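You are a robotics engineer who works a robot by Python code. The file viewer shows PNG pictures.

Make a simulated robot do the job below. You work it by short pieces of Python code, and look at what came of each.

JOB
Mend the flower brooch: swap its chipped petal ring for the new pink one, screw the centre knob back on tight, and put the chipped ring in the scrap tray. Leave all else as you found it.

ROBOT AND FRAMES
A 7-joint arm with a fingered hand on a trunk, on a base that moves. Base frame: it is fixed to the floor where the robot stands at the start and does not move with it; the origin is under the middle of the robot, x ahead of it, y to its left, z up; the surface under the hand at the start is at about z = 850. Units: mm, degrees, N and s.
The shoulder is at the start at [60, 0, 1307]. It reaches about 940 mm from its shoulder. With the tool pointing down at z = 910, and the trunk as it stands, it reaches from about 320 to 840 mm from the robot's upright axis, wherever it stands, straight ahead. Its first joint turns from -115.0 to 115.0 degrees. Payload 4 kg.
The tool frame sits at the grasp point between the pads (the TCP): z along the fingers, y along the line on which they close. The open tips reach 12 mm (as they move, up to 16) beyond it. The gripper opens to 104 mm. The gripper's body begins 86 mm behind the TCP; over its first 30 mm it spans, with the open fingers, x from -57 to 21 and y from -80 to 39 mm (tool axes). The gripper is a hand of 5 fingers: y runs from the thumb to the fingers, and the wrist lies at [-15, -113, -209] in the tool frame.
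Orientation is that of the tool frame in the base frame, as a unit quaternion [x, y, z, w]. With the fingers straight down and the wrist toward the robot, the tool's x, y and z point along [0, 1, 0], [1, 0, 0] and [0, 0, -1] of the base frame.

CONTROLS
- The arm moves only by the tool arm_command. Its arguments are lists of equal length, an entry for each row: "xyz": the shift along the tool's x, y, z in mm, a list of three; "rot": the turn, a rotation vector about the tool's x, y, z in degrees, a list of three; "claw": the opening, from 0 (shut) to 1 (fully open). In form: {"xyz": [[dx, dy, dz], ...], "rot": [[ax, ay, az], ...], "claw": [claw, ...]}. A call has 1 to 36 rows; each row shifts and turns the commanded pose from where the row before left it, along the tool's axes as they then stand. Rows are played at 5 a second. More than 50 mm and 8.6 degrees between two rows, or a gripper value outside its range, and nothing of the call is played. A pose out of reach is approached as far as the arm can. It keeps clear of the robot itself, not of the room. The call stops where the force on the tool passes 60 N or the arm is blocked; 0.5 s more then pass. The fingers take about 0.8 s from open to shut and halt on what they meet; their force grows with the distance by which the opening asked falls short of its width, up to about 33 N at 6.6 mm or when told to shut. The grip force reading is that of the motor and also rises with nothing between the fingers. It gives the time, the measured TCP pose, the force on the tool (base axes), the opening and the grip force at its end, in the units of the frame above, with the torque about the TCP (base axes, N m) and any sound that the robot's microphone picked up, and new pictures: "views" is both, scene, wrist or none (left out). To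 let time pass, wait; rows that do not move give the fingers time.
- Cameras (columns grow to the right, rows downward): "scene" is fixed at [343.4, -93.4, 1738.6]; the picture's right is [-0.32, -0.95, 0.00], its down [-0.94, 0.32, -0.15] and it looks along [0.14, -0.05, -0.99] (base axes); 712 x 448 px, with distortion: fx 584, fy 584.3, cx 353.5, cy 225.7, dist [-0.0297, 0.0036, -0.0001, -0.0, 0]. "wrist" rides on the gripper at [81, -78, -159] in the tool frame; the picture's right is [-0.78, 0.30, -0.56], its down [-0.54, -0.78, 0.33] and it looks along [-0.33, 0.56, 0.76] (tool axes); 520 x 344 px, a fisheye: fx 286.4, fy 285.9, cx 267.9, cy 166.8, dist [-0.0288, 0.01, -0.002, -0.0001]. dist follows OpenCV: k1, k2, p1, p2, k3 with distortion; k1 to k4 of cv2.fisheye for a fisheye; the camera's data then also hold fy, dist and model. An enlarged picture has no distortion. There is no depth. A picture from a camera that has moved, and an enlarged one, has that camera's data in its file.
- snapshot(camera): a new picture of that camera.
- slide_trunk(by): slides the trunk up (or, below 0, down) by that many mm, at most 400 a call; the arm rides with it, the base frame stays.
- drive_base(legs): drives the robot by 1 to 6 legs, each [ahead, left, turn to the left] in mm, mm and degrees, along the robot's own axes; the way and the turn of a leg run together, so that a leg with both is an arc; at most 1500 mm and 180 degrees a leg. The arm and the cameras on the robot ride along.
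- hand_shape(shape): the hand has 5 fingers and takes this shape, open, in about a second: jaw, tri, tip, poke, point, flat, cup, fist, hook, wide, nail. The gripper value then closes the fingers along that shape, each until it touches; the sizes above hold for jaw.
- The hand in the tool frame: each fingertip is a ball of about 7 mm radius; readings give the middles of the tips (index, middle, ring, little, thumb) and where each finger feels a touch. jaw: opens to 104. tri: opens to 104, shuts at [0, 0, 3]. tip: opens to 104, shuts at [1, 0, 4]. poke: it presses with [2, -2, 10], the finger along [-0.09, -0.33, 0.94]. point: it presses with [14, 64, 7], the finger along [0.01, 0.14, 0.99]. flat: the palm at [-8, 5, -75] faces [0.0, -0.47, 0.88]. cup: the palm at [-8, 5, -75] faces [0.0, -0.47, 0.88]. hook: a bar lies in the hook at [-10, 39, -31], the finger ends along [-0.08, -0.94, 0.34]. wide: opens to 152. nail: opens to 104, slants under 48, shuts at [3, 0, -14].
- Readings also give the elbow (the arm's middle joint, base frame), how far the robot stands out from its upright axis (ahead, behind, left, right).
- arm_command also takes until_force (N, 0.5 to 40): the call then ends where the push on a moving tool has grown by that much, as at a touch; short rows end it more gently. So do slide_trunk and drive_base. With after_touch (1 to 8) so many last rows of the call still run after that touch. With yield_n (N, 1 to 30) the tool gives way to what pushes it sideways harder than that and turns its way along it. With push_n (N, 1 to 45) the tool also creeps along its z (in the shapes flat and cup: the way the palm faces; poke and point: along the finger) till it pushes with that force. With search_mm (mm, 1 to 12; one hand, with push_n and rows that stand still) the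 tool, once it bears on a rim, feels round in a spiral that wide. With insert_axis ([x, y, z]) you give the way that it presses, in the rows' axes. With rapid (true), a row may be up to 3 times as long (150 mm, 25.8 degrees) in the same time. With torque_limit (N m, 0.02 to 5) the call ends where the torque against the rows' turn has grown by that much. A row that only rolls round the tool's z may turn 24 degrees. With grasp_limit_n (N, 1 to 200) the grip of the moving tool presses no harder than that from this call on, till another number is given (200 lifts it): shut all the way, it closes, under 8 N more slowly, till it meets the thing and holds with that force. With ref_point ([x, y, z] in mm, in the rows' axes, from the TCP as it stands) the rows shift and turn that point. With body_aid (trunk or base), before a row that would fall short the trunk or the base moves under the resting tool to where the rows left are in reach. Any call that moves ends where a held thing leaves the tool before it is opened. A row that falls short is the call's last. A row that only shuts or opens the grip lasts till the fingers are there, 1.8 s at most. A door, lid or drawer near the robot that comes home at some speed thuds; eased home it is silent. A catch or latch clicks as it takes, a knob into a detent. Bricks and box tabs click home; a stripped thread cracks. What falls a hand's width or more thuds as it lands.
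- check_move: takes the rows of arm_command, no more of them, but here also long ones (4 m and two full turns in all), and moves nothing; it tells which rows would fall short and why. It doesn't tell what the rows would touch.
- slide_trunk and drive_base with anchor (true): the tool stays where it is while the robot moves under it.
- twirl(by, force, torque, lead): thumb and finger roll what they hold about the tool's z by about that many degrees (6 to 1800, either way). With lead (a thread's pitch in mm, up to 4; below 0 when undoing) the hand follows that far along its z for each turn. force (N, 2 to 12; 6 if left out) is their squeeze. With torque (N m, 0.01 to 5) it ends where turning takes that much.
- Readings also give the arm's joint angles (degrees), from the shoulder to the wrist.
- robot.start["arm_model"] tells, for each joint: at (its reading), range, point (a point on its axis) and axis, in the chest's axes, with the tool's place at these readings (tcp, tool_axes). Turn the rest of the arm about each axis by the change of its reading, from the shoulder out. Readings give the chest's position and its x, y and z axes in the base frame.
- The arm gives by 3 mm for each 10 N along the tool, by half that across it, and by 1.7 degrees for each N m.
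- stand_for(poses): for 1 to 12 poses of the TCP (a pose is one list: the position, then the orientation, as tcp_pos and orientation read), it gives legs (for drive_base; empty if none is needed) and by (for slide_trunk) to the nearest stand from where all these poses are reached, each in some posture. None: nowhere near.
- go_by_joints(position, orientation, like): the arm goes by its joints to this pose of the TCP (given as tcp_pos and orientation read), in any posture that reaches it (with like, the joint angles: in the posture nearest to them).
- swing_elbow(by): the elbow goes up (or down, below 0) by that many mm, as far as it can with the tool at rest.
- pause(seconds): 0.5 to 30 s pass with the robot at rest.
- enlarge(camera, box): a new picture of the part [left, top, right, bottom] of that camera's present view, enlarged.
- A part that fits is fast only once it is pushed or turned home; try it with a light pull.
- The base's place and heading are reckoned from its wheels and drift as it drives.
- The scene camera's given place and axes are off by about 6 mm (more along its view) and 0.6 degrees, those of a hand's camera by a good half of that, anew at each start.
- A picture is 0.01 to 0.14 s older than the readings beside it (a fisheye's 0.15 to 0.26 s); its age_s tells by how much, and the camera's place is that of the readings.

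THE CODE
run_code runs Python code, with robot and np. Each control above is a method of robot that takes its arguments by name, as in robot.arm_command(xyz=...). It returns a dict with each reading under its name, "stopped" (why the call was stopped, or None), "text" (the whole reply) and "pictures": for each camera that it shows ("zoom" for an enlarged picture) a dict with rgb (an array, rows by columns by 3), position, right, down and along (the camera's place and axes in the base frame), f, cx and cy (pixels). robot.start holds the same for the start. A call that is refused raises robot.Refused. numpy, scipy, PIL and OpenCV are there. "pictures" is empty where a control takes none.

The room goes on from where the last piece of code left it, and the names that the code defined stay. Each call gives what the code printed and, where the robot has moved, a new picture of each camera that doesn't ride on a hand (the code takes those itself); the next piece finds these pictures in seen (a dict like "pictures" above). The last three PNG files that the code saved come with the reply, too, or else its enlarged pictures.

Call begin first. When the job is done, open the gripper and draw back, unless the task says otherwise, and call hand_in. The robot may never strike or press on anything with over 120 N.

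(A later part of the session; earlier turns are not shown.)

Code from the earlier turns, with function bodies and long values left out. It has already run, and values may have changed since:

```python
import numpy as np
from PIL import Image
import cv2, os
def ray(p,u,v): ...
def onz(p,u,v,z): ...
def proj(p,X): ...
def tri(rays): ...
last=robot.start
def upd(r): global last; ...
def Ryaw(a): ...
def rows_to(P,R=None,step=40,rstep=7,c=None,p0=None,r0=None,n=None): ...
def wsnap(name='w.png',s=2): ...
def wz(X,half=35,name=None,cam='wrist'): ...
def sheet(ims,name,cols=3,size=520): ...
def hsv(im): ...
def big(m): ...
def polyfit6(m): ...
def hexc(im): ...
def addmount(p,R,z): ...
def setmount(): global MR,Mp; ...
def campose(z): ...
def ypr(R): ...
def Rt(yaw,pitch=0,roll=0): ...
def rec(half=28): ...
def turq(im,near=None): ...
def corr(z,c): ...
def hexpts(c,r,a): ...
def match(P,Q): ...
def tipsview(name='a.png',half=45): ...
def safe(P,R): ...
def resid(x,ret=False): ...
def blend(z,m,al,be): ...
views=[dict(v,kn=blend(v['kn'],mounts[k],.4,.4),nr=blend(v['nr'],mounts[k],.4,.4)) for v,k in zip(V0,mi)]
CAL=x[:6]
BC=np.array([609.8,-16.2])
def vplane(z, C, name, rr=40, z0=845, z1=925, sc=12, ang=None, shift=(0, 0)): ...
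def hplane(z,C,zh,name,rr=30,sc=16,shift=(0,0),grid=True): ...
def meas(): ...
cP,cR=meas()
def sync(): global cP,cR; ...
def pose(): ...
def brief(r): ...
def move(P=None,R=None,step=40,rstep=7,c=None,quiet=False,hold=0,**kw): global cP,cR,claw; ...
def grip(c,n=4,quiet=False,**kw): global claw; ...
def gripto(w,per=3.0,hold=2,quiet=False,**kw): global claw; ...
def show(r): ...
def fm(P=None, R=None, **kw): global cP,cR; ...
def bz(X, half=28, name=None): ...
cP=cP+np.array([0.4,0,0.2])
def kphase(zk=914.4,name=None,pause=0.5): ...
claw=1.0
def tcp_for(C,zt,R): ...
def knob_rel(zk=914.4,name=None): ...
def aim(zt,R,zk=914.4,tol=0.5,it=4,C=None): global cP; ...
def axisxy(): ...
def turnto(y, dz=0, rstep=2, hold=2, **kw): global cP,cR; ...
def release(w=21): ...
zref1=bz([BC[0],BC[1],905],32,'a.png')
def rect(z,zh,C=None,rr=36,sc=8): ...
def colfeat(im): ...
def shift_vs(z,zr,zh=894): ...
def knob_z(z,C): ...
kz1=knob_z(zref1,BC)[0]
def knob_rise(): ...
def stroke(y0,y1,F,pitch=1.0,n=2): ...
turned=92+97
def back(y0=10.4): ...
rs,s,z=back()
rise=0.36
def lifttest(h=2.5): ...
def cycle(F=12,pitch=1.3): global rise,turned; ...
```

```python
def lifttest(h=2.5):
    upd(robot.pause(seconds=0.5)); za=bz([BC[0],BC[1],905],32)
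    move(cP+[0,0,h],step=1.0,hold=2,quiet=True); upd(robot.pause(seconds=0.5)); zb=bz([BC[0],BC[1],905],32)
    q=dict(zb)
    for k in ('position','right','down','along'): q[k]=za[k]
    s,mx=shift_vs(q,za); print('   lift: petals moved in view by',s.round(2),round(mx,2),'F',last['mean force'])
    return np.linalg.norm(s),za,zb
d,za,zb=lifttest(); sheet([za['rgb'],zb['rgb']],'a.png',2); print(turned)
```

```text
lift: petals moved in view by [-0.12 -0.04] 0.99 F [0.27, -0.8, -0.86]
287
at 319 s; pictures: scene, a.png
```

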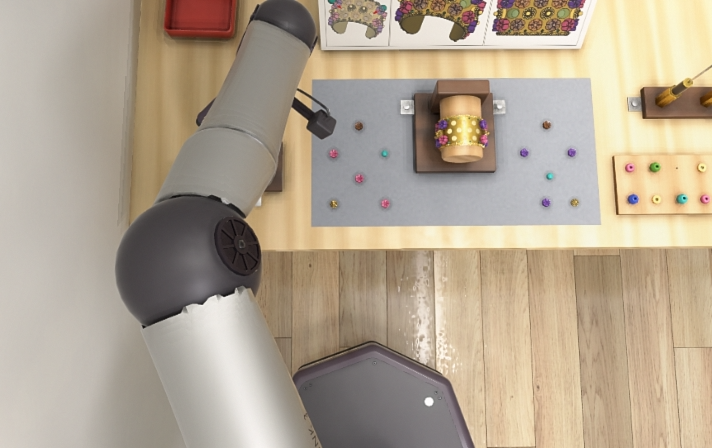

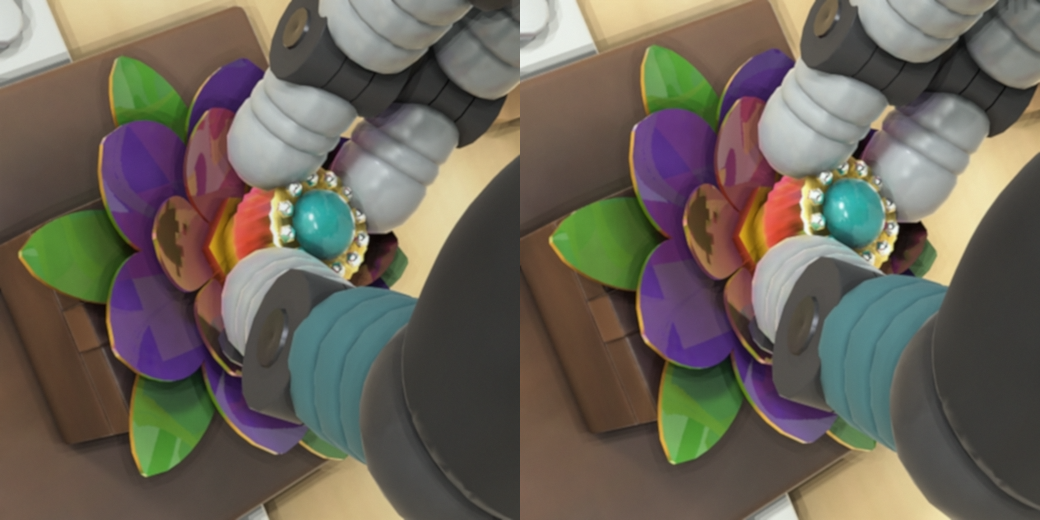

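```python
move(cP+[0,0,-2.5],step=1.0,hold=2,quiet=True)
rise+=0.36
rs,s,z=back(); rise=rs; print('turned',turned,'rise',round(rs,2))
for k in range(3):
    if cycle(): print('FREE?'); break
```

```text
aim [ 0.2  -0.36] [-0.6  1.   0. ] phase 30.0
   brooch shift [ 0.44 -0.29] q 0.99 rise 0.44 lat 0.11
turned 287 rise 0.44
t 337.0 c 0.0 w 14.1 g 12.0 I [9.4, 13.4, 2.8] T [1.5, -9.6, 1.1] F [0.08, -0.2, 0.22] T [0.02, 0.01, -0.02] {'touch': [[6.2, 9.0, 3.4], [-6.4, 11.1, 2.7], None, None, [0.9, -5.1, 3.1]]} None
10.4 [610.8 -15.  914.8] 29.2
60.4 [608.9 -15.2 914.8] 17.7 F [1.93, -0.49, 2.5] T [0.01, -0.06, -0.03] w 12.5 None
110.4 [608.6 -16.2 914.8] 5.6 F [1.21, -0.13, 2.51] T [0.02, 0.0, -0.02] w 12.4 None
   lift: petals moved in view by [-0.16 -0.51] 0.98 F [0.81, -0.29, -1.23]
  aim [0.06 0.1 ] [-0.4  0.1 -1.1] phase 6.8
   brooch shift [0.15 0.15] q 0.98 rise 0.62 lat 0.05
turned 385 rise 0.62
t 368.0 c 0.0 w 11.9 g 8.9 I [7.2, 12.5, 3.3] T [1.3, -11.0, 2.4] F [0.68, -0.41, 0.86] T [-0.01, -0.02, 0.01] {'touch': [[5.4, 7.7, 3.0], [-6.3, 9.4, 4.3], None, None, [0.3, -6.5, 2.3]]} None
10.4 [610.  -15.7 915. ] 7.0
60.4 [609.4 -15.6 915. ] 27.7 F [0.43, 0.17, 1.07] T [0.02, 0.02, 0.01] w 10.6 None
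110.4 [609.4 -16.3 915. ] 18.6 F [0.87, 0.13, 1.24] T [0.01, 0.01, -0.01] w 10.7 None
   lift: petals moved in view by [0.05 0.02] 0.99 F [0.22, 0.41, -1.26]
  aim [0.02 0.61] [-0.7 -0.  -0.2] phase 21.5
  aim [-0.33 -0.2 ] [-0.2  0.9 -0.7] phase 21.5
   brooch shift [-0.18 -0.16] q 0.94 rise 0.77 lat 0.13
turned 483 rise 0.77
t 401.8 c 0.0 w 10.0 g 8.3 I [8.9, 11.1, 3.9] T [-0.7, -10.6, 3.2] F [0.63, -0.28, 1.2] T [0.01, 0.0, 0.03] {'touch': [[5.4, 9.7, 3.6], [-6.2, 10.3, 4.3], None, None, [0.3, -4.9, 2.4]]} None
10.4 [610.4 -15.9 915.2] 20.3
60.4 [610.1 -15.5 915.2] 7.1 F [0.66, 0.24, -0.06] T [0.01, -0.01, -0.02] w 13.1 None
110.4 [609.5 -15.2 915.2] 25.7 F [0.65, -1.19, 2.85] T [0.02, -0.01, -0.03] w 10.4 None
   lift: petals moved in view by [ 0.48 -0.05] 0.96 F [0.17, -0.44, -1.57]
  aim [ 1.15 -0.07] [-1.6  0.3 -1.5] phase 29.8
  aim [-0.08 -0.12] [ 0.1  0.8 -0.6] phase 29.8
   brooch shift [-0.09 -0.06] q 0.94 rise 1.07 lat 0.04
turned 581 rise 1.07
at 429 s; pictures: scene, a.png
```

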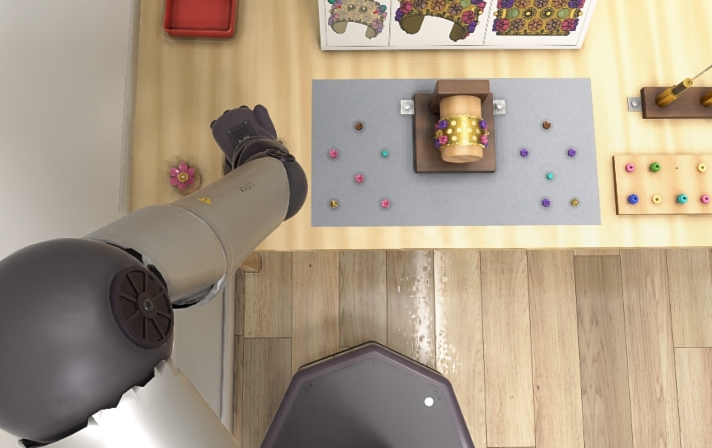

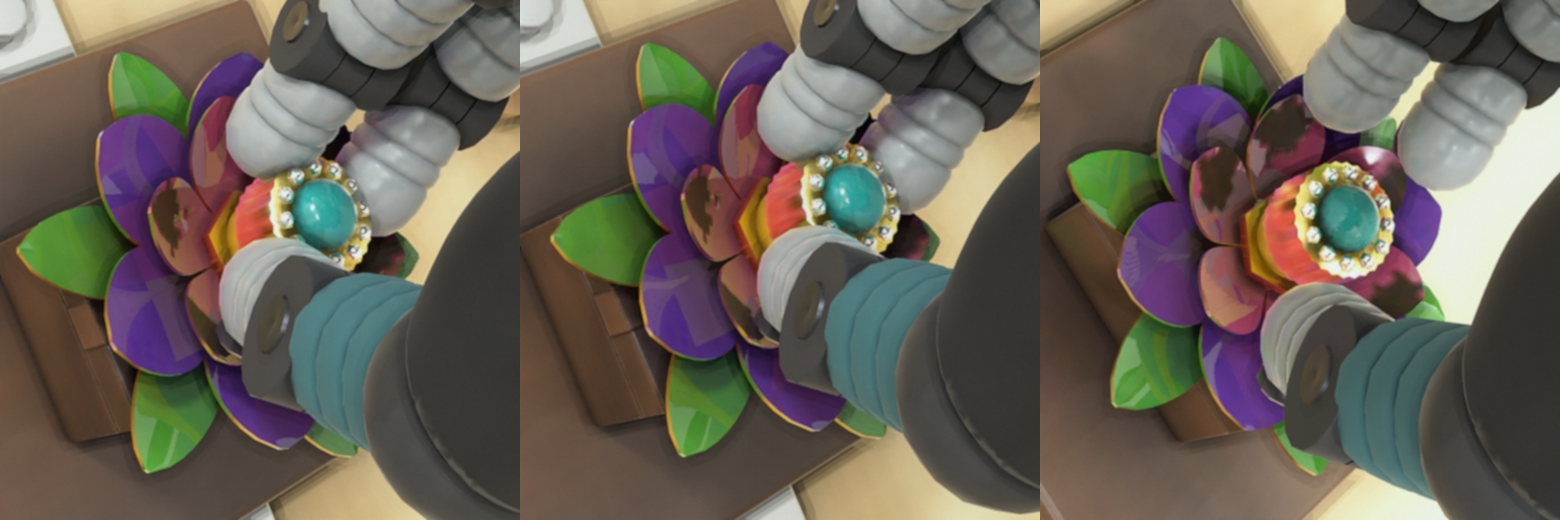

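```python
import time
t0=time.time()
for k in range(4):
    if cycle(pitch=0.8): print('FREE?'); break
print(time.time()-t0)
```

```text
t 434.3 c 0.0 w 12.2 g 11.5 I [8.8, 12.4, 3.7] T [0.2, -10.7, 1.8] F [1.19, -0.12, 1.61] T [-0.03, 0.0, -0.03] {'touch': [[6.9, 8.0, 3.6], [-5.5, 9.3, 4.2], None, None, [1.2, -5.3, 1.6]]} None
10.4 [609.3 -15.5 915.5] 29.4
60.4 [608.8 -16.9 915.5] 13.2 F [0.34, 0.48, 0.66] T [0.0, 0.03, -0.01] w 13.1 None
110.4 [609.6 -17.5 915.5] 3.0 F [-0.8, -0.87, 1.66] T [0.01, -0.01, 0.0] w 12.9 None
   lift: petals moved in view by [-0.09 -0.37] 1.0 F [-0.16, -0.19, -0.65]
  aim [0.52 0.19] [-0.6  0.6 -0.4] phase 3.6
  aim [-0.49 -0.16] [0.6 1.3 0. ] phase 3.6
  aim [-0.42 -0.2 ] [0.2 1.3 0.2] phase 3.5
   brooch shift [-0.18 -0.17] q 0.94 rise 1.05 lat 0.16
turned 679 rise 1.05
t 468.0 c 0.0 w 13.1 g 8.0 I [8.0, 12.1, 3.8] T [0.3, -11.7, 2.3] F [0.64, 0.03, 0.5] T [0.0, 0.0, 0.02] {'touch': [[5.4, 7.7, 3.6], [-6.8, 9.0, 3.3], None, None, [-0.2, -5.7, 2.2]]} None
10.4 [609.3 -16.1 915.5] 1.8
60.4 [609.2 -16.6 915.5] 18.7 F [-0.73, 0.66, 1.8] T [0.01, 0.02, -0.04] w 11.8 None
110.4 [609.3 -16.7 915.5] 4.7 F [-0.68, -0.5, 1.12] T [-0.02, -0.02, -0.02] w 12.3 None
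   lift: petals moved in view by [-0.03 -0.22] 1.0 F [-0.1, -0.32, -1.03]
  aim [ 0.09 -0.67] [-0.1  1.1 -0.8] phase 4.9
  aim [-1.34  0.07] [ 0.6  2.1 -0. ] phase 4.8
  aim [ 0.26 -0.45] [-0.3  1.7 -0.4] phase 5.0
  aim [ 0.18 -0.4 ] [-0.4  1.7 -0.4] phase 4.8
   brooch shift [ 0.26 -0.3 ] q 0.94 rise 1.12 lat 0.11
turned 777 rise 1.12
t 503.4 c 0.0 w 11.6 g 8.1 I [7.8, 11.9, 4.5] T [0.1, -12.1, 1.5] F [0.95, -0.45, 0.12] T [-0.01, 0.01, 0.0] {'touch': [[4.8, 8.4, 3.8], [-5.2, 8.7, 4.0], None, None, [0.2, -5.6, 1.8]]} None
10.4 [609.3 -15.7 915.5] 3.7
60.4 [608.7 -15.9 915.5] 17.0 F [0.26, -0.09, 0.03] T [0.01, 0.02, -0.05] w 11.8 None
110.4 [608.6 -16.5 915.5] 10.3 F [0.31, -0.08, 0.1] T [-0.01, 0.01, 0.0] w 11.2 None
   lift: petals moved in view by [-0.61  0.19] 0.98 F [-0.28, -0.45, -0.72]
  aim [-0.41  0.14] [-0.1  0.6  1. ] phase 10.8
   brooch shift [-0.35  0.26] q 0.93 rise 1.37 lat 0.16
turned 875 rise 1.37
t 534.4 c 0.0 w 11.7 g 8.2 I [9.5, 12.1, 3.8] T [0.6, -10.9, 1.9] F [0.34, -0.35, -0.08] T [0.03, -0.02, -0.01] {'touch': [[4.9, 8.2, 4.2], [-6.5, 9.2, 3.6], None, None, [-1.4, -6.8, 1.9]]} None
10.4 [609.5 -15.4 915.8] 10.7
60.4 [609.1 -15.9 915.8] 28.0 F [0.09, -0.14, -0.07] T [0.0, 0.01, -0.02] w 12.7 None
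110.4 [609.  -16.2 915.8] 19.9 F [0.43, -1.68, 1.97] T [0.02, 0.01, -0.02] w 12.4 None
   lift: petals moved in view by [ 0.03 -0.3 ] 0.99 F [-0.07, -0.12, -0.33]
  aim [0.7  0.37] [-0.8  0.2  0.2] phase 20.4
  aim [-0.6  0. ] [-0.1  0.8 -0.4] phase 20.5
  aim [-0.52  0.  ] [-0.1  0.9 -0.3] phase 20.5
  aim [ 0.6  -0.32] [-0.7  0.7  0.1] phase 20.5
   brooch shift [0.29 0.07] q 0.93 rise 1.68 lat 0.24
turned 973 rise 1.68
302.4575219154358
at 564 s; pictures: scene, a.png
```

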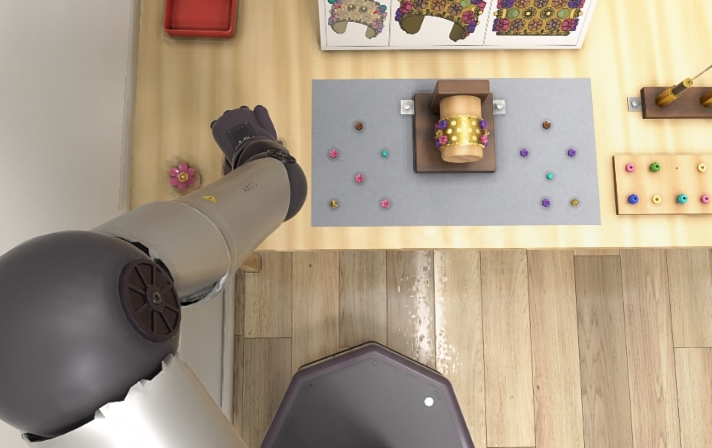

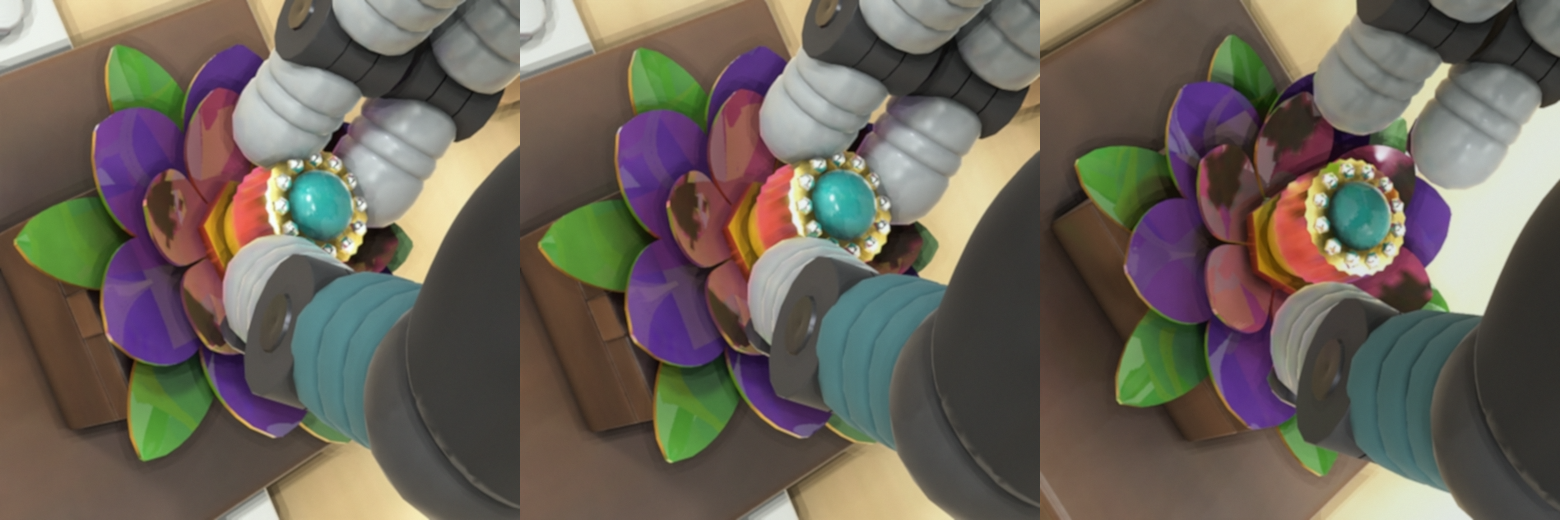

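```python
def cycle(F=11,pitch=0.7,h=3.5):
    global turned,rise
    r=stroke(10.4,110.4,F,pitch=pitch,n=1); turned+=97
    d,za,zb=lifttest(h)
    if d>1.0: sheet([za['rgb'],zb['rgb']],'a.png',2); return True
    move(cP+[0,0,-h],step=1.0,hold=2,quiet=True)
    rise+=pitch*97/360
    rs,s,z=back(); rise=0.5*(rs+rise); print('turned',turned,'rise',round(rs,2))
    sheet([za['rgb'],zb['rgb'],z['rgb']],'a.png',3)
    return False
for k in range(4):
    if cycle(): print('FREE?'); break
```

```text
t 569.7 c 0.0 w 11.4 g 11.0 I [7.1, 12.2, 4.1] T [0.0, -11.0, 1.7] F [-0.11, 0.39, 0.6] T [0.04, 0.0, 0.02] {'touch': [[4.3, 9.0, 4.0], [-6.0, 7.8, 3.2], None, None, [-0.2, -5.6, 2.1]]} None
10.4 [609.5 -15.5 916.1] 19.4
Traceback (most recent call last):
  File "code43", line 13, in <module>
    if cycle(): print('FREE?'); break
       ~~~~~^^
  File "code43", line 4, in cycle
    r=stroke(10.4,110.4,F,pitch=pitch,n=1); turned+=97
  File "code37", line 28, in stroke
    r=turnto(y,hold=3,dz=pitch*(y1-y0)/n/360,rstep=2.5); X,ph,a=kphase(914.4+rise); print(round(y,1),X.round(1),round(ph,1),'F',r['mean force'] if 'mean force' in r else r['contact_force'],'T',r['wrist_torque'],'w',r['width'],r['stopped'])
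  File "code33", line 13, in turnto
    r=upd(robot.arm_command(**rows,ref_point=[float(v) for v in OFF],**kw))
          ~~~~~~~~~~~~~~~~~^^^^^^^^^^^^^^^^^^^^^^^^^^^^^^^^^^^^^^^^^^^^^^^
Refused: xyz must be a list of 1 to 36 entries
at 570 s; pictures: scene, 923_zoom.png
```

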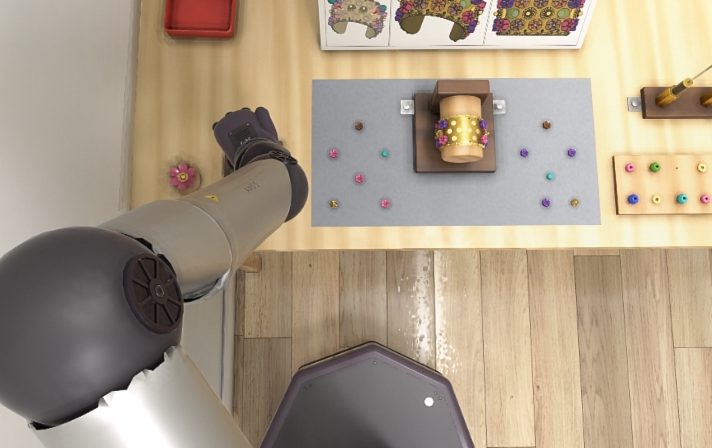

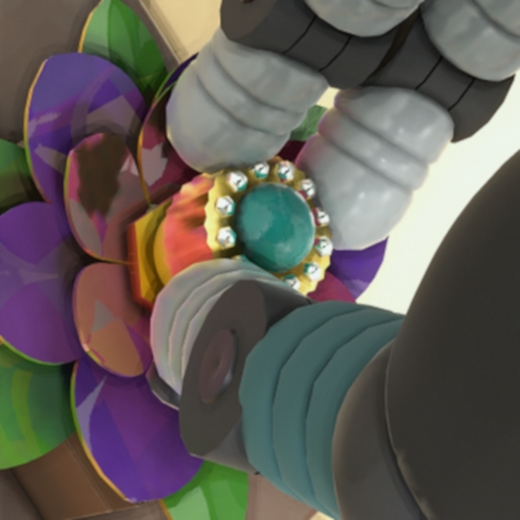

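```python
def stroke(y0,y1,F,pitch=1.0,n=2,held=False):
    if not held:
        r=move(tcp_for(BC,915.3+rise,Rt(y0)),Rt(y0),step=2,hold=2,quiet=True)
        r=gripto(8,per=1.5,hold=2,grasp_limit_n=6,quiet=True)
        r=gripto(0,per=2,hold=4,grasp_limit_n=F,quiet=True)
    X,ph,a=kphase(914.4+rise); print(y0,X.round(1),round(ph,1))
    for y in np.linspace(y0,y1,n+1)[1:]:
        r=turnto(y,hold=3,dz=pitch*(y1-y0)/n/360,rstep=2.5); X,ph,a=kphase(914.4+rise); print(round(y,1),X.round(1),round(ph,1),'F',r.get('mean force'),'T',r['wrist_torque'],'w',r['width'],r['stopped'],r.get('sound',''))
        if np.linalg.norm(X[:2]-BC)>3: raise Exception('knob off axis')
    return r
def cycle(F=11,pitch=0.7,h=3.5,held=False):
    global turned,rise
    r=stroke(10.4,110.4,F,pitch=pitch,n=2,held=held); turned+=97
    d,za,zb=lifttest(h)
    if d>1.0: sheet([za['rgb'],zb['rgb']],'a.png',2); return True
    move(cP+[0,0,-h],step=1.0,hold=2,quiet=True)
    rise+=pitch*97/360
    rs,s,z=back(); rise=0.5*(rs+rise); print('turned',turned,'rise',round(rs,2))
    sheet([za['rgb'],zb['rgb'],z['rgb']],'a.png',3)
    return False
for k in range(4):
    if cycle(held=(k==0)): print('FREE?'); break
```

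```text
10.4 [609.4 -15.5 916.1] 19.3
60.4 [609.3 -16.  916.1] 7.1 F [-1.05, 0.95, 2.36] T [0.0, 0.01, 0.02] w 11.8 None 
110.4 [609.4 -16.5 916.1] 27.1 F [1.05, -0.06, 2.1] T [0.01, 0.01, -0.05] w 10.9 None 
   lift: petals moved in view by [-0.07 -0.13] 1.0 F [-0.03, 0.07, -0.82]
  aim [0.41 0.51] [-0.5  0.2 -0.7] phase 27.4
  aim [-1.13  0.33] [ 0.8  0.9 -0.2] phase 27.4
  aim [0.1  0.19] [ 0.4  1.5 -0.1] phase 27.4
   brooch shift [0.51 0.48] q 0.88 rise 1.62 lat 0.46
turned 1070 rise 1.62
10.4 [609.5 -15.5 916.1] 25.8
60.4 [609.4 -16.  916.1] 7.3 F [1.14, 0.72, 0.63] T [0.03, -0.03, -0.03] w 12.7 None 
110.4 [609.3 -16.4 916.1] 26.4 F [0.34, -0.54, 1.34] T [0.01, -0.01, 0.03] w 12.2 None 
   lift: petals moved in view by [-0.01 -0.05] 0.99 F [0.19, -0.13, -1.08]
  aim [0.62 0.59] [-1.3  0.8 -0.3] phase 29.7
  aim [-0.57  0.11] [ 0.4  1.5 -0.2] phase 29.7
  aim [ 0.56 -0.13] [-0.9  1.3  0.6] phase 29.8
  aim [0.12 0.07] [-0.9  1.3 -0.5] phase 29.8
   brooch shift [1.11 0.89] q 0.8 rise 1.26 lat 1.23
turned 1167 rise 1.26
10.4 [610.2 -16.3 916. ] 25.4
60.4 [610.3 -16.1 916. ] 13.6 F [0.24, -0.53, 1.02] T [0.01, -0.02, -0.01] w 12.5 None 
110.4 [609.8 -15.4 916. ] 28.8 F [0.19, -2.08, 2.51] T [0.01, -0.04, -0.04] w 11.3 None 
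   lift: petals moved in view by [ 0.27 -0.45] 0.97 F [-0.09, -0.3, -1.02]
  aim [ 0.33 -0.49] [ 0.1  1.1 -0.4] phase 3.6
  aim [-0.79  0.07] [-0.1  1.1  1.3] phase 3.5
  aim [ 0.67 -0.32] [-0.4  1.9  0.3] phase 3.6
  aim [ 0.13 -0.04] [-0.4  1.5 -0.7] phase 3.6
   brooch shift [1.01 1.18] q 0.78 rise 1.66 lat 1.49
turned 1264 rise 1.66
10.4 [609.9 -15.5 916.1] 2.7
60.4 [608.8 -15.9 916.1] 19.0 F [0.72, -0.3, 1.05] T [0.01, -0.02, -0.06] w 11.7 None 
110.4 [608.8 -16.8 916.1] 9.2 F [0.76, -0.84, 2.0] T [-0.02, -0.02, 0.01] w 11.2 None 
   lift: petals moved in view by [ 0.03 -0.16] 0.99 F [0.31, 0.51, -1.25]
  aim [ 0.09 -0.83] [-0.2  0.4 -0.2] phase 9.7
  aim [ 0.21 -0.41] [-0.4  0.9  0.1] phase 9.7
   brooch shift [1.23 1.05] q 0.74 rise 1.68 lat 1.76
turned 1361 rise 1.68
at 701 s; pictures: scene, a.png
```

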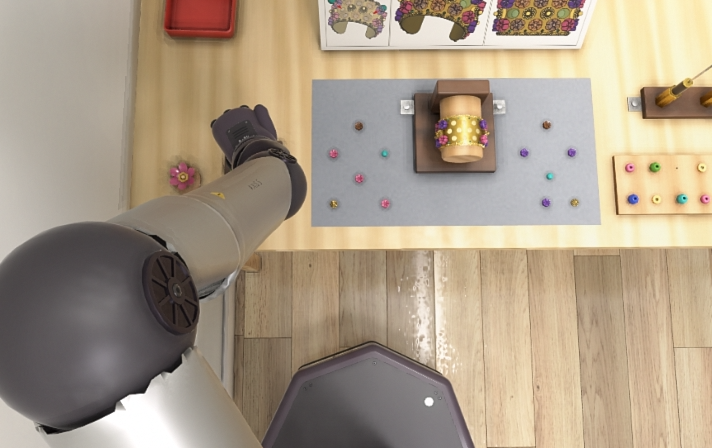

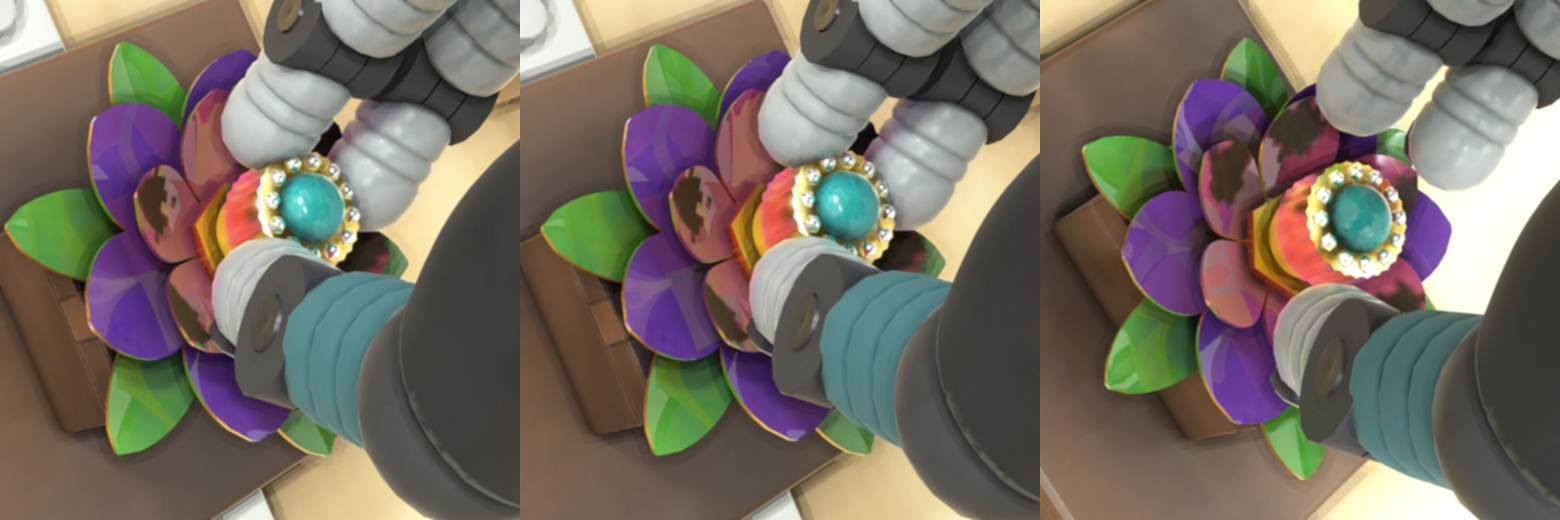

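```python
fm([600,-10,985],Rt(40)); gripto(70,per=6)
fm([640,30,985],Rt(90,15,15)); upd(robot.pause(seconds=0.6))
zt=bz([BC[0],BC[1],903],28); hplane(zt,BC,897,'a.png',36,13)
hplane(views[12]['kn'],BC,897,'b.png',36,13)
fm([560,-20,1000],Rt(30,-20))
print(robot.check_move(**rows_to([540,-40,960],Rt(30,-55)))['text']); print(last['joint angles'],last['elbow'])
```

```text
t 703.4 cmd [600. -10. 985.] [40.  0.  0.] err [-0.3  0.6 -0. ] [-0.8  0.1  0. ] F [-0.18, 0.53, 0.32] T [0.0, -0.02, -0.02] w 19.8 g 0.1 stop None
t 707.6 c 70.0 w 71.2 g 0.0 I [8.7, 41.8, 4.7] T [0.4, -43.5, 3.7] F [0.13, 0.0, -0.07] T [0.03, 0.0, -0.02] {} None
t 710.3 cmd [640.  30. 985.] [90. 15. 15.] err [-0.3  0.6  0.1] [-0.5  0.2 -0.2] F [-0.29, -0.05, 0.15] T [0.0, 0.02, -0.04] w 71.2 g 0.1 stop None
t 713.7 cmd [ 560.  -20. 1000.] [ 30. -20.  -0.] err [ 1.  -0.6  0.5] [-0.7 -0.2 -0.1] F [0.15, -0.44, 0.91] T [0.03, 0.01, -0.01] w 71.2 g 0.0 stop None
every row is in reach
fingertips at the last pose, as now bent (base frame): [[559.0, -18.0, 991.0], [567.0, -33.0, 991.0], [509.0, -85.0, 985.0], [509.0, -98.0, 988.0], [520.0, -50.0, 922.0]]
[16.7, 57.3, -2.6, 110.2, -55.2, -51.1, 13.6] [341.2, -83.4, 1500.1]
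at 714 s; pictures: scene, a.png, b.png
```

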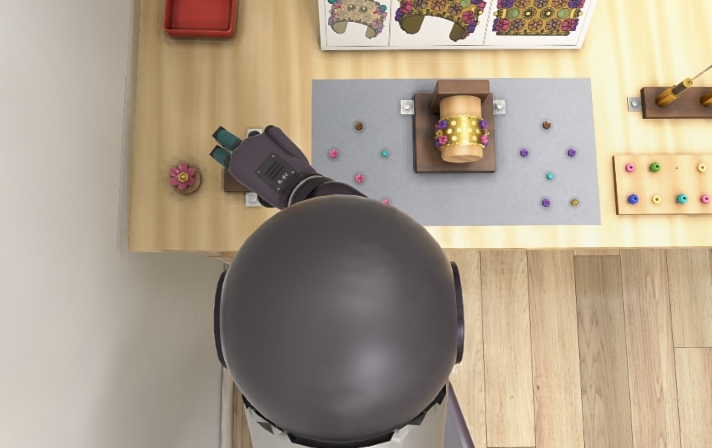

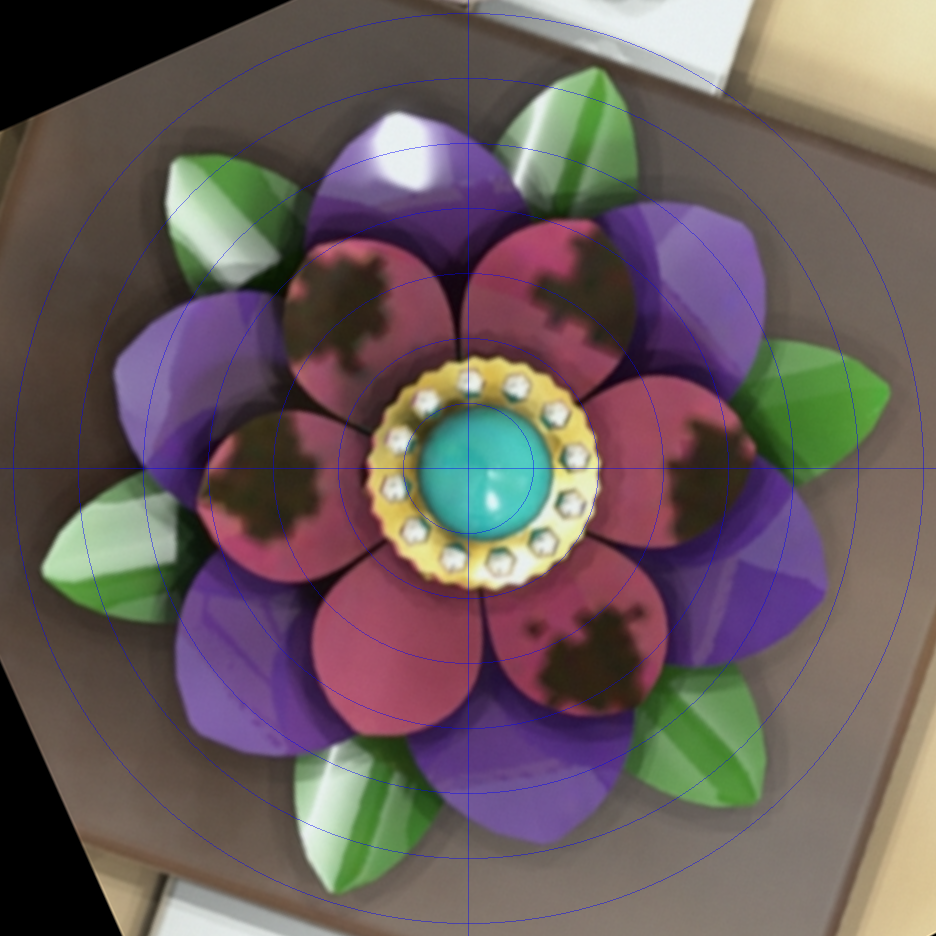

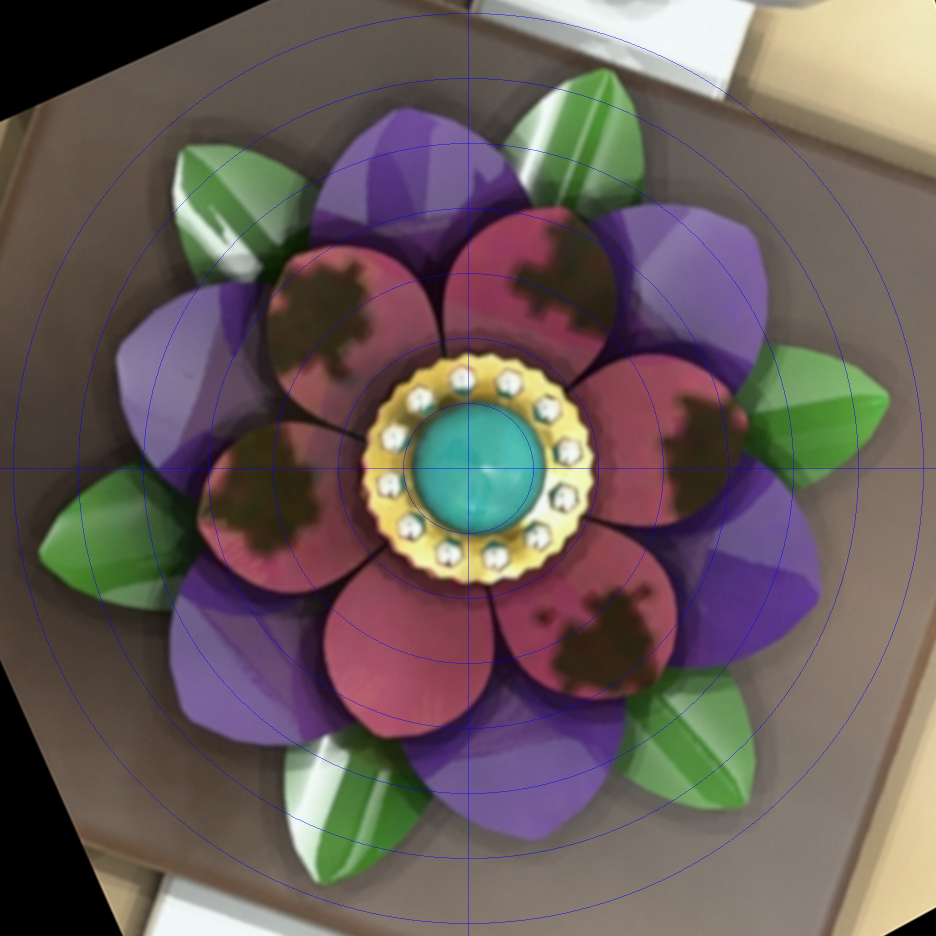

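```python
r=fm([535,-25,955],Rt(30,-58)); print(r['joint angles'],r['elbow']); upd(robot.pause(seconds=0.6))
zs=bz([BC[0],BC[1],900],24); vplane(zs,BC,'a.png',35,870,925,15)
```

```text
t 715.8 cmd [535. -25. 955.] [ 30. -58.   0.] err [-0.   0.3 -0.8] [-0.2  0.1 -0. ] F [-0.14, -0.21, 0.24] T [0.0, -0.03, 0.0] w 71.7 g 0.0 stop None
[31.4, 88.7, 1.6, 97.0, -61.6, -96.3, -5.8] [357.8, -180.5, 1319.3]
elev 15.0 azim 5.7
at 716 s; pictures: scene, a.png
```

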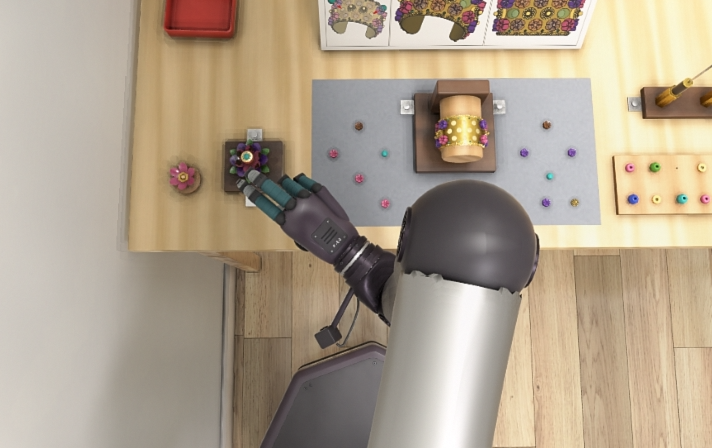

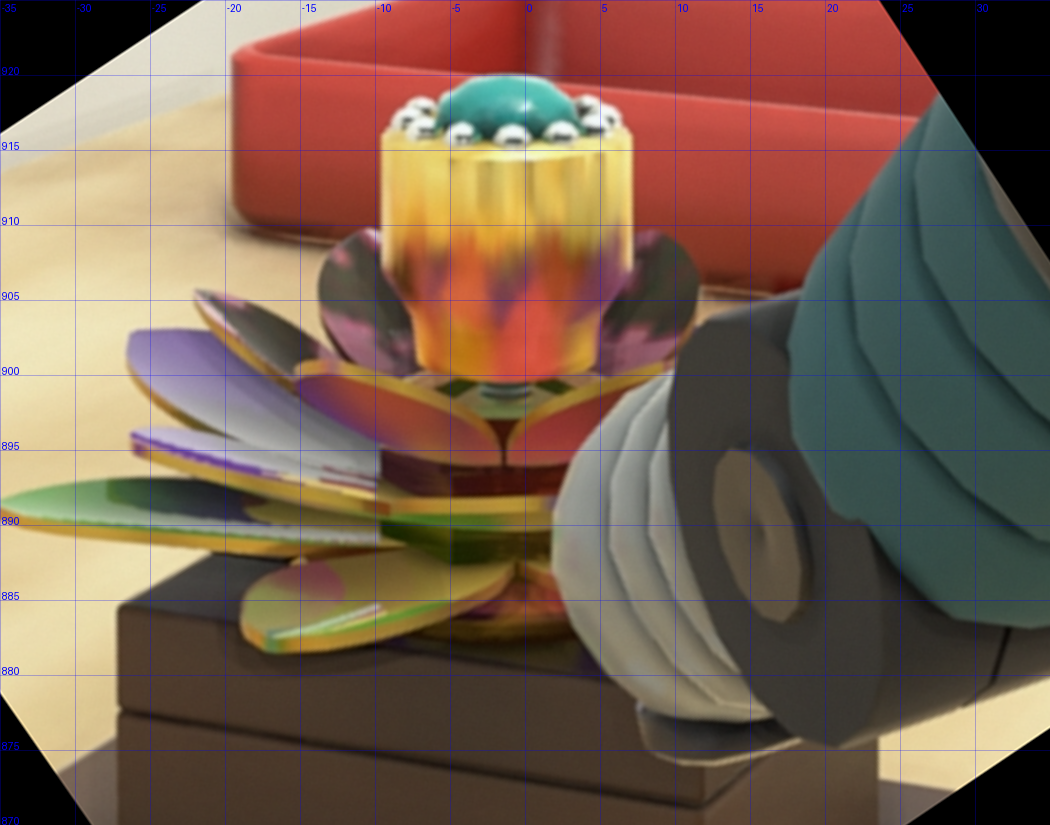

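```python
fm([550,-20,1000],Rt(30,-25)); fm([595,-16,980],Rt(20)); gripto(21,per=4)
rise=0.7*(turned-92)/360
fm(tcp_for(BC,945,Rt(10.4)),Rt(10.4)); fm(tcp_for(BC,932,Rt(10.4))); print(last['joint angles'],last['elbow'])
aim(925+rise,Rt(10.4),zk=914.4+rise)
print(robot.check_move(xyz=[[0,0,0]]*10,rot=[[0,0,-10]]*10,claw=[claw]*10)['text'])
z=bz([BC[0],BC[1],905],32,'a.png')
```

```text
t 718.3 cmd [ 550.  -20. 1000.] [ 30. -25.  -0.] err [-0.3  0.8 -0.5] [-0.2  0.1 -0.1] F [-0.03, -0.18, -0.26] T [-0.02, 0.0, 0.01] w 71.7 g 0.0 stop None
t 719.9 cmd [595. -16. 980.] [20.  0.  0.] err [ 0.7  0.7 -0.4] [-0.1 -0.  -0.1] F [0.15, 0.09, -0.29] T [-0.02, -0.03, -0.03] w 71.7 g 0.0 stop None
t 724.2 c 21.0 w 21.1 g 0.1 I [8.7, 17.2, 3.9] T [0.3, -18.0, 3.5] F [0.02, 0.02, 0.09] T [0.02, -0.01, -0.04] {} None
t 725.3 cmd [607.7 -16.3 945. ] [10.4  0.   0. ] err [0.1 0.5 0.5] [-0.2 -0.2  0.1] F [0.46, -0.32, -0.25] T [0.02, 0.02, -0.02] w 21.1 g 0.0 stop None
t 726.0 cmd [607.7 -16.3 932. ] [10.4 -0.1  0. ] err [-1.  -0.7  0.4] [-0.  -0.2 -0.1] F [0.11, 0.35, -0.56] T [0.01, 0.0, 0.02] w 21.1 g 0.0 stop None
[1.8, 63.4, -6.3, 95.8, -40.8, -20.9, 30.4] [373.4, -9.3, 1469.3]
  aim [-0.27  0.26] [-0.3  0.4 -1.1] phase 9.1
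every row is in reach
fingertips at the last pose, as now bent (base frame): [[593.0, -3.0, 923.0], [610.0, 3.0, 923.0], [633.0, -14.0, 983.0], [644.0, -11.0, 989.0], [614.0, -33.0, 924.0]]
at 727 s; pictures: scene, a.png
```

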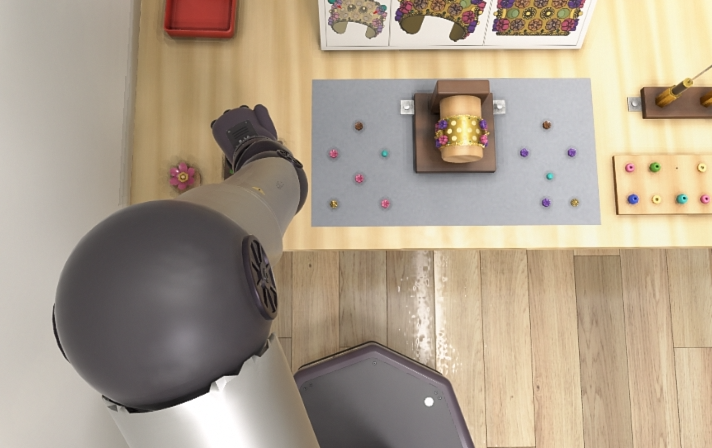

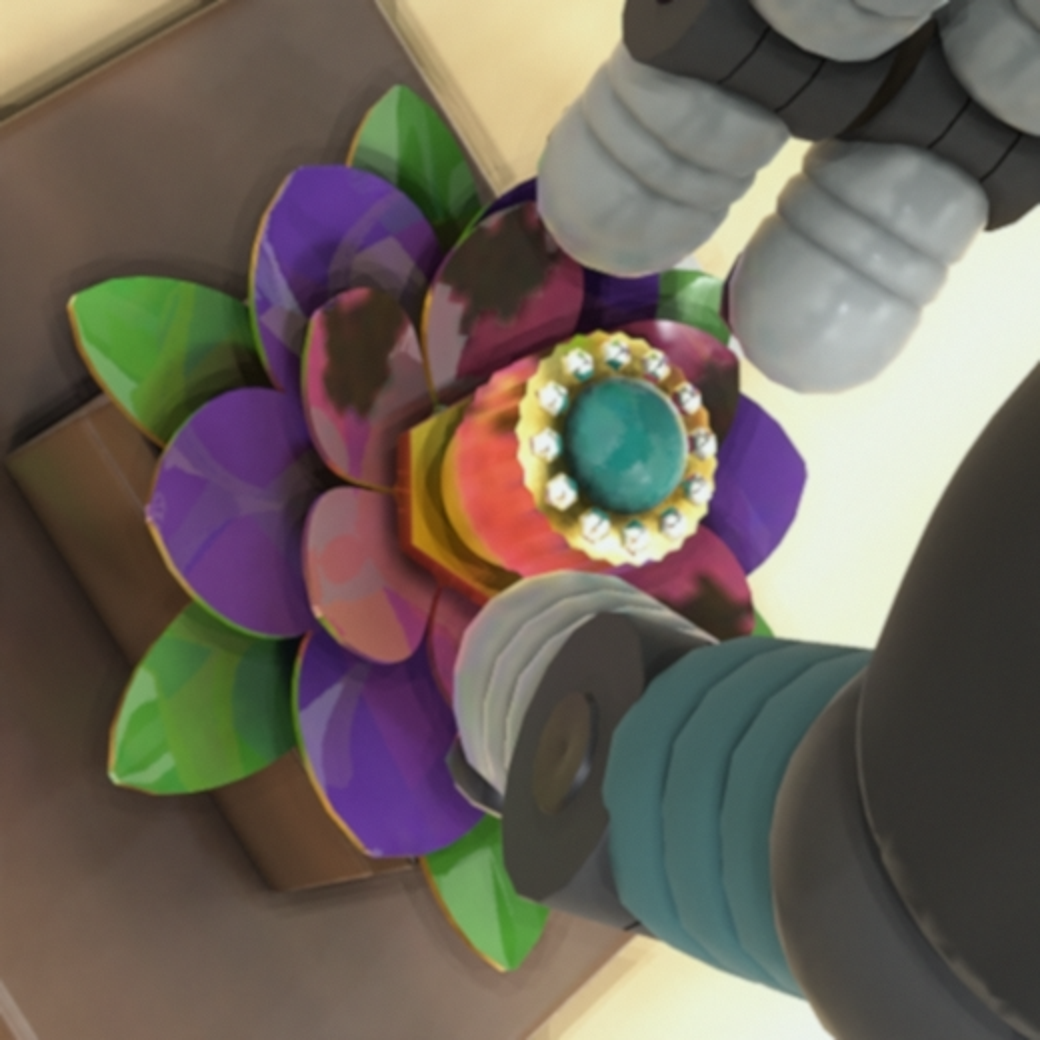

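```python
def back(y0=10.4):
    gripto(10,per=2,hold=2,quiet=True); gripto(21,per=1.2,hold=2,quiet=True)
    move(cP+[0,0,9],step=3,hold=1,quiet=True)
    r=turnto(y0,rstep=7)
    aim(925+rise,Rt(y0),zk=914.4+rise,tol=0.7,it=3)
def cycle(F=11,pitch=0.7,h=3.5,held=False):
    global turned,rise
    r=stroke(10.4,110.4,F,pitch=pitch,n=2,held=held); turned+=97; rise+=pitch*97/360
    d,za,zb=lifttest(h)
    sheet([za['rgb'],zb['rgb']],'a.png',2)
    if d>1.0: return True
    move(cP+[0,0,-h],step=1.0,hold=2,quiet=True)
    back(); print('turned',turned,'rise',round(rise,2))
    return False
for k in range(4):
    if cycle(): print('FREE?'); break
```

```text
10.4 [609.5 -16.1 916.9] 10.9
60.4 [609.1 -16.3 916.9] 0.2 F [0.39, 0.1, 0.37] T [0.03, -0.04, -0.04] w 11.5 None 
110.4 [609.7 -16.7 916.9] 21.6 F [-0.9, -0.47, 1.38] T [0.0, 0.02, 0.01] w 10.7 None 
   lift: petals moved in view by [-0.85 -2.16] 0.95 F [0.22, 0.11, 0.06]
FREE?
at 746 s; pictures: scene, a.png
```

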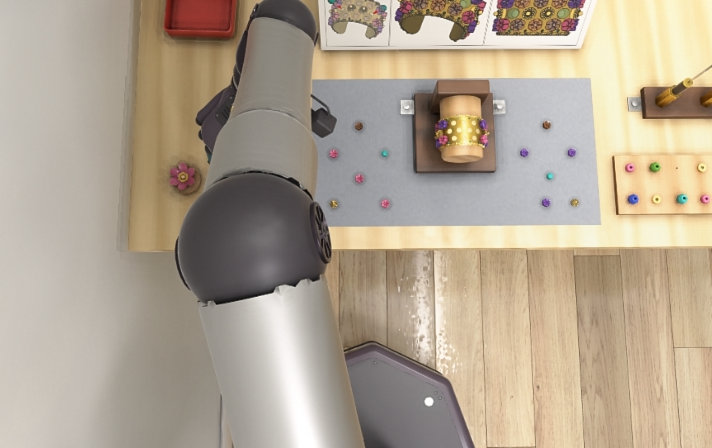

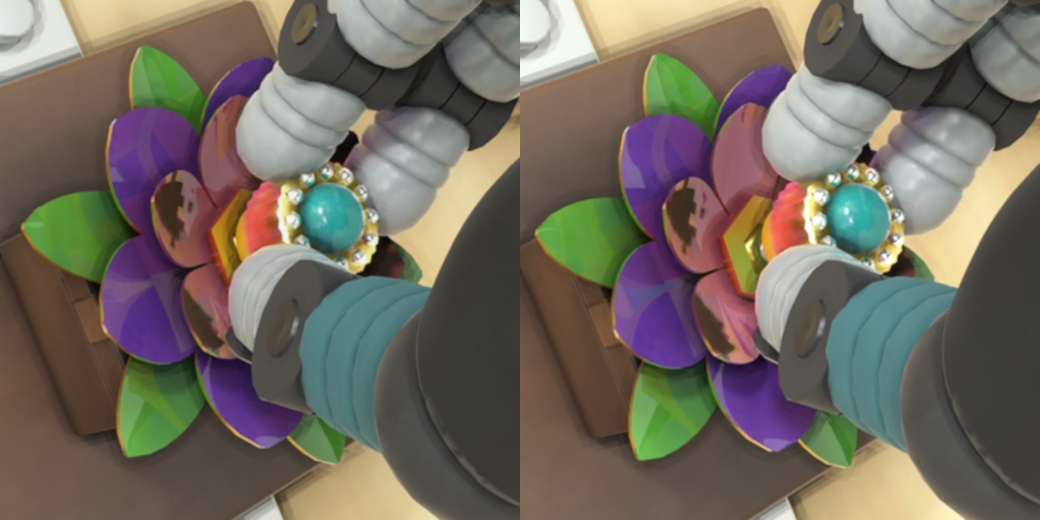

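```python
P_off=cP-[0,0,3.5]; R_off=cR; print(P_off,ypr(R_off))
ims=[]
for dz in (4,8,14):
    r=move(cP+[0,0,dz],step=2,hold=2); upd(robot.pause(seconds=0.5)); ims.append(bz([BC[0],BC[1],910],32)['rgb'])
show(r)
sheet(ims,'a.png',3)
zp1=bz([BC[0],BC[1],898],16,'b.png')
```

```text
[610.2508167  -18.27286379 917.96194444] [110.4   0.    0. ]
t 747.2 cmd [610.3 -18.3 925.5] [110.4   0.    0. ] err [-0.2  0.4 -0.5] [-0.2 -0.1  0.4] F [-0.3, -0.02, 0.22] T [0.01, -0.04, -0.01] w 10.7 g 10.4 stop None
t 749.0 cmd [610.3 -18.3 933.5] [110.4   0.    0. ] err [-0.2  0.  -1.2] [-0.2 -0.1  0.3] F [0.05, 0.23, -0.24] T [-0.03, 0.0, -0.02] w 10.8 g 10.5 stop None
t 751.4 cmd [610.3 -18.3 947.5] [110.4   0.    0. ] err [-0.7 -0.1 -1.3] [-0.1 -0.1  0.3] F [0.05, -0.12, -0.07] T [0.05, 0.0, 0.03] w 10.8 g 10.4 stop None
t 751.4 c 0.0 w 10.8 g 10.4 I [8.5, 9.7, 2.9] T [0.5, -10.7, 1.6] F [0.05, -0.12, -0.07] T [0.05, 0.0, 0.03] {'touch': [[5.3, 6.9, 2.4], [-6.4, 9.3, 4.8], None, None, [-0.1, -5.7, 2.4]]} None
at 752 s; pictures: scene, a.png, b.png
```

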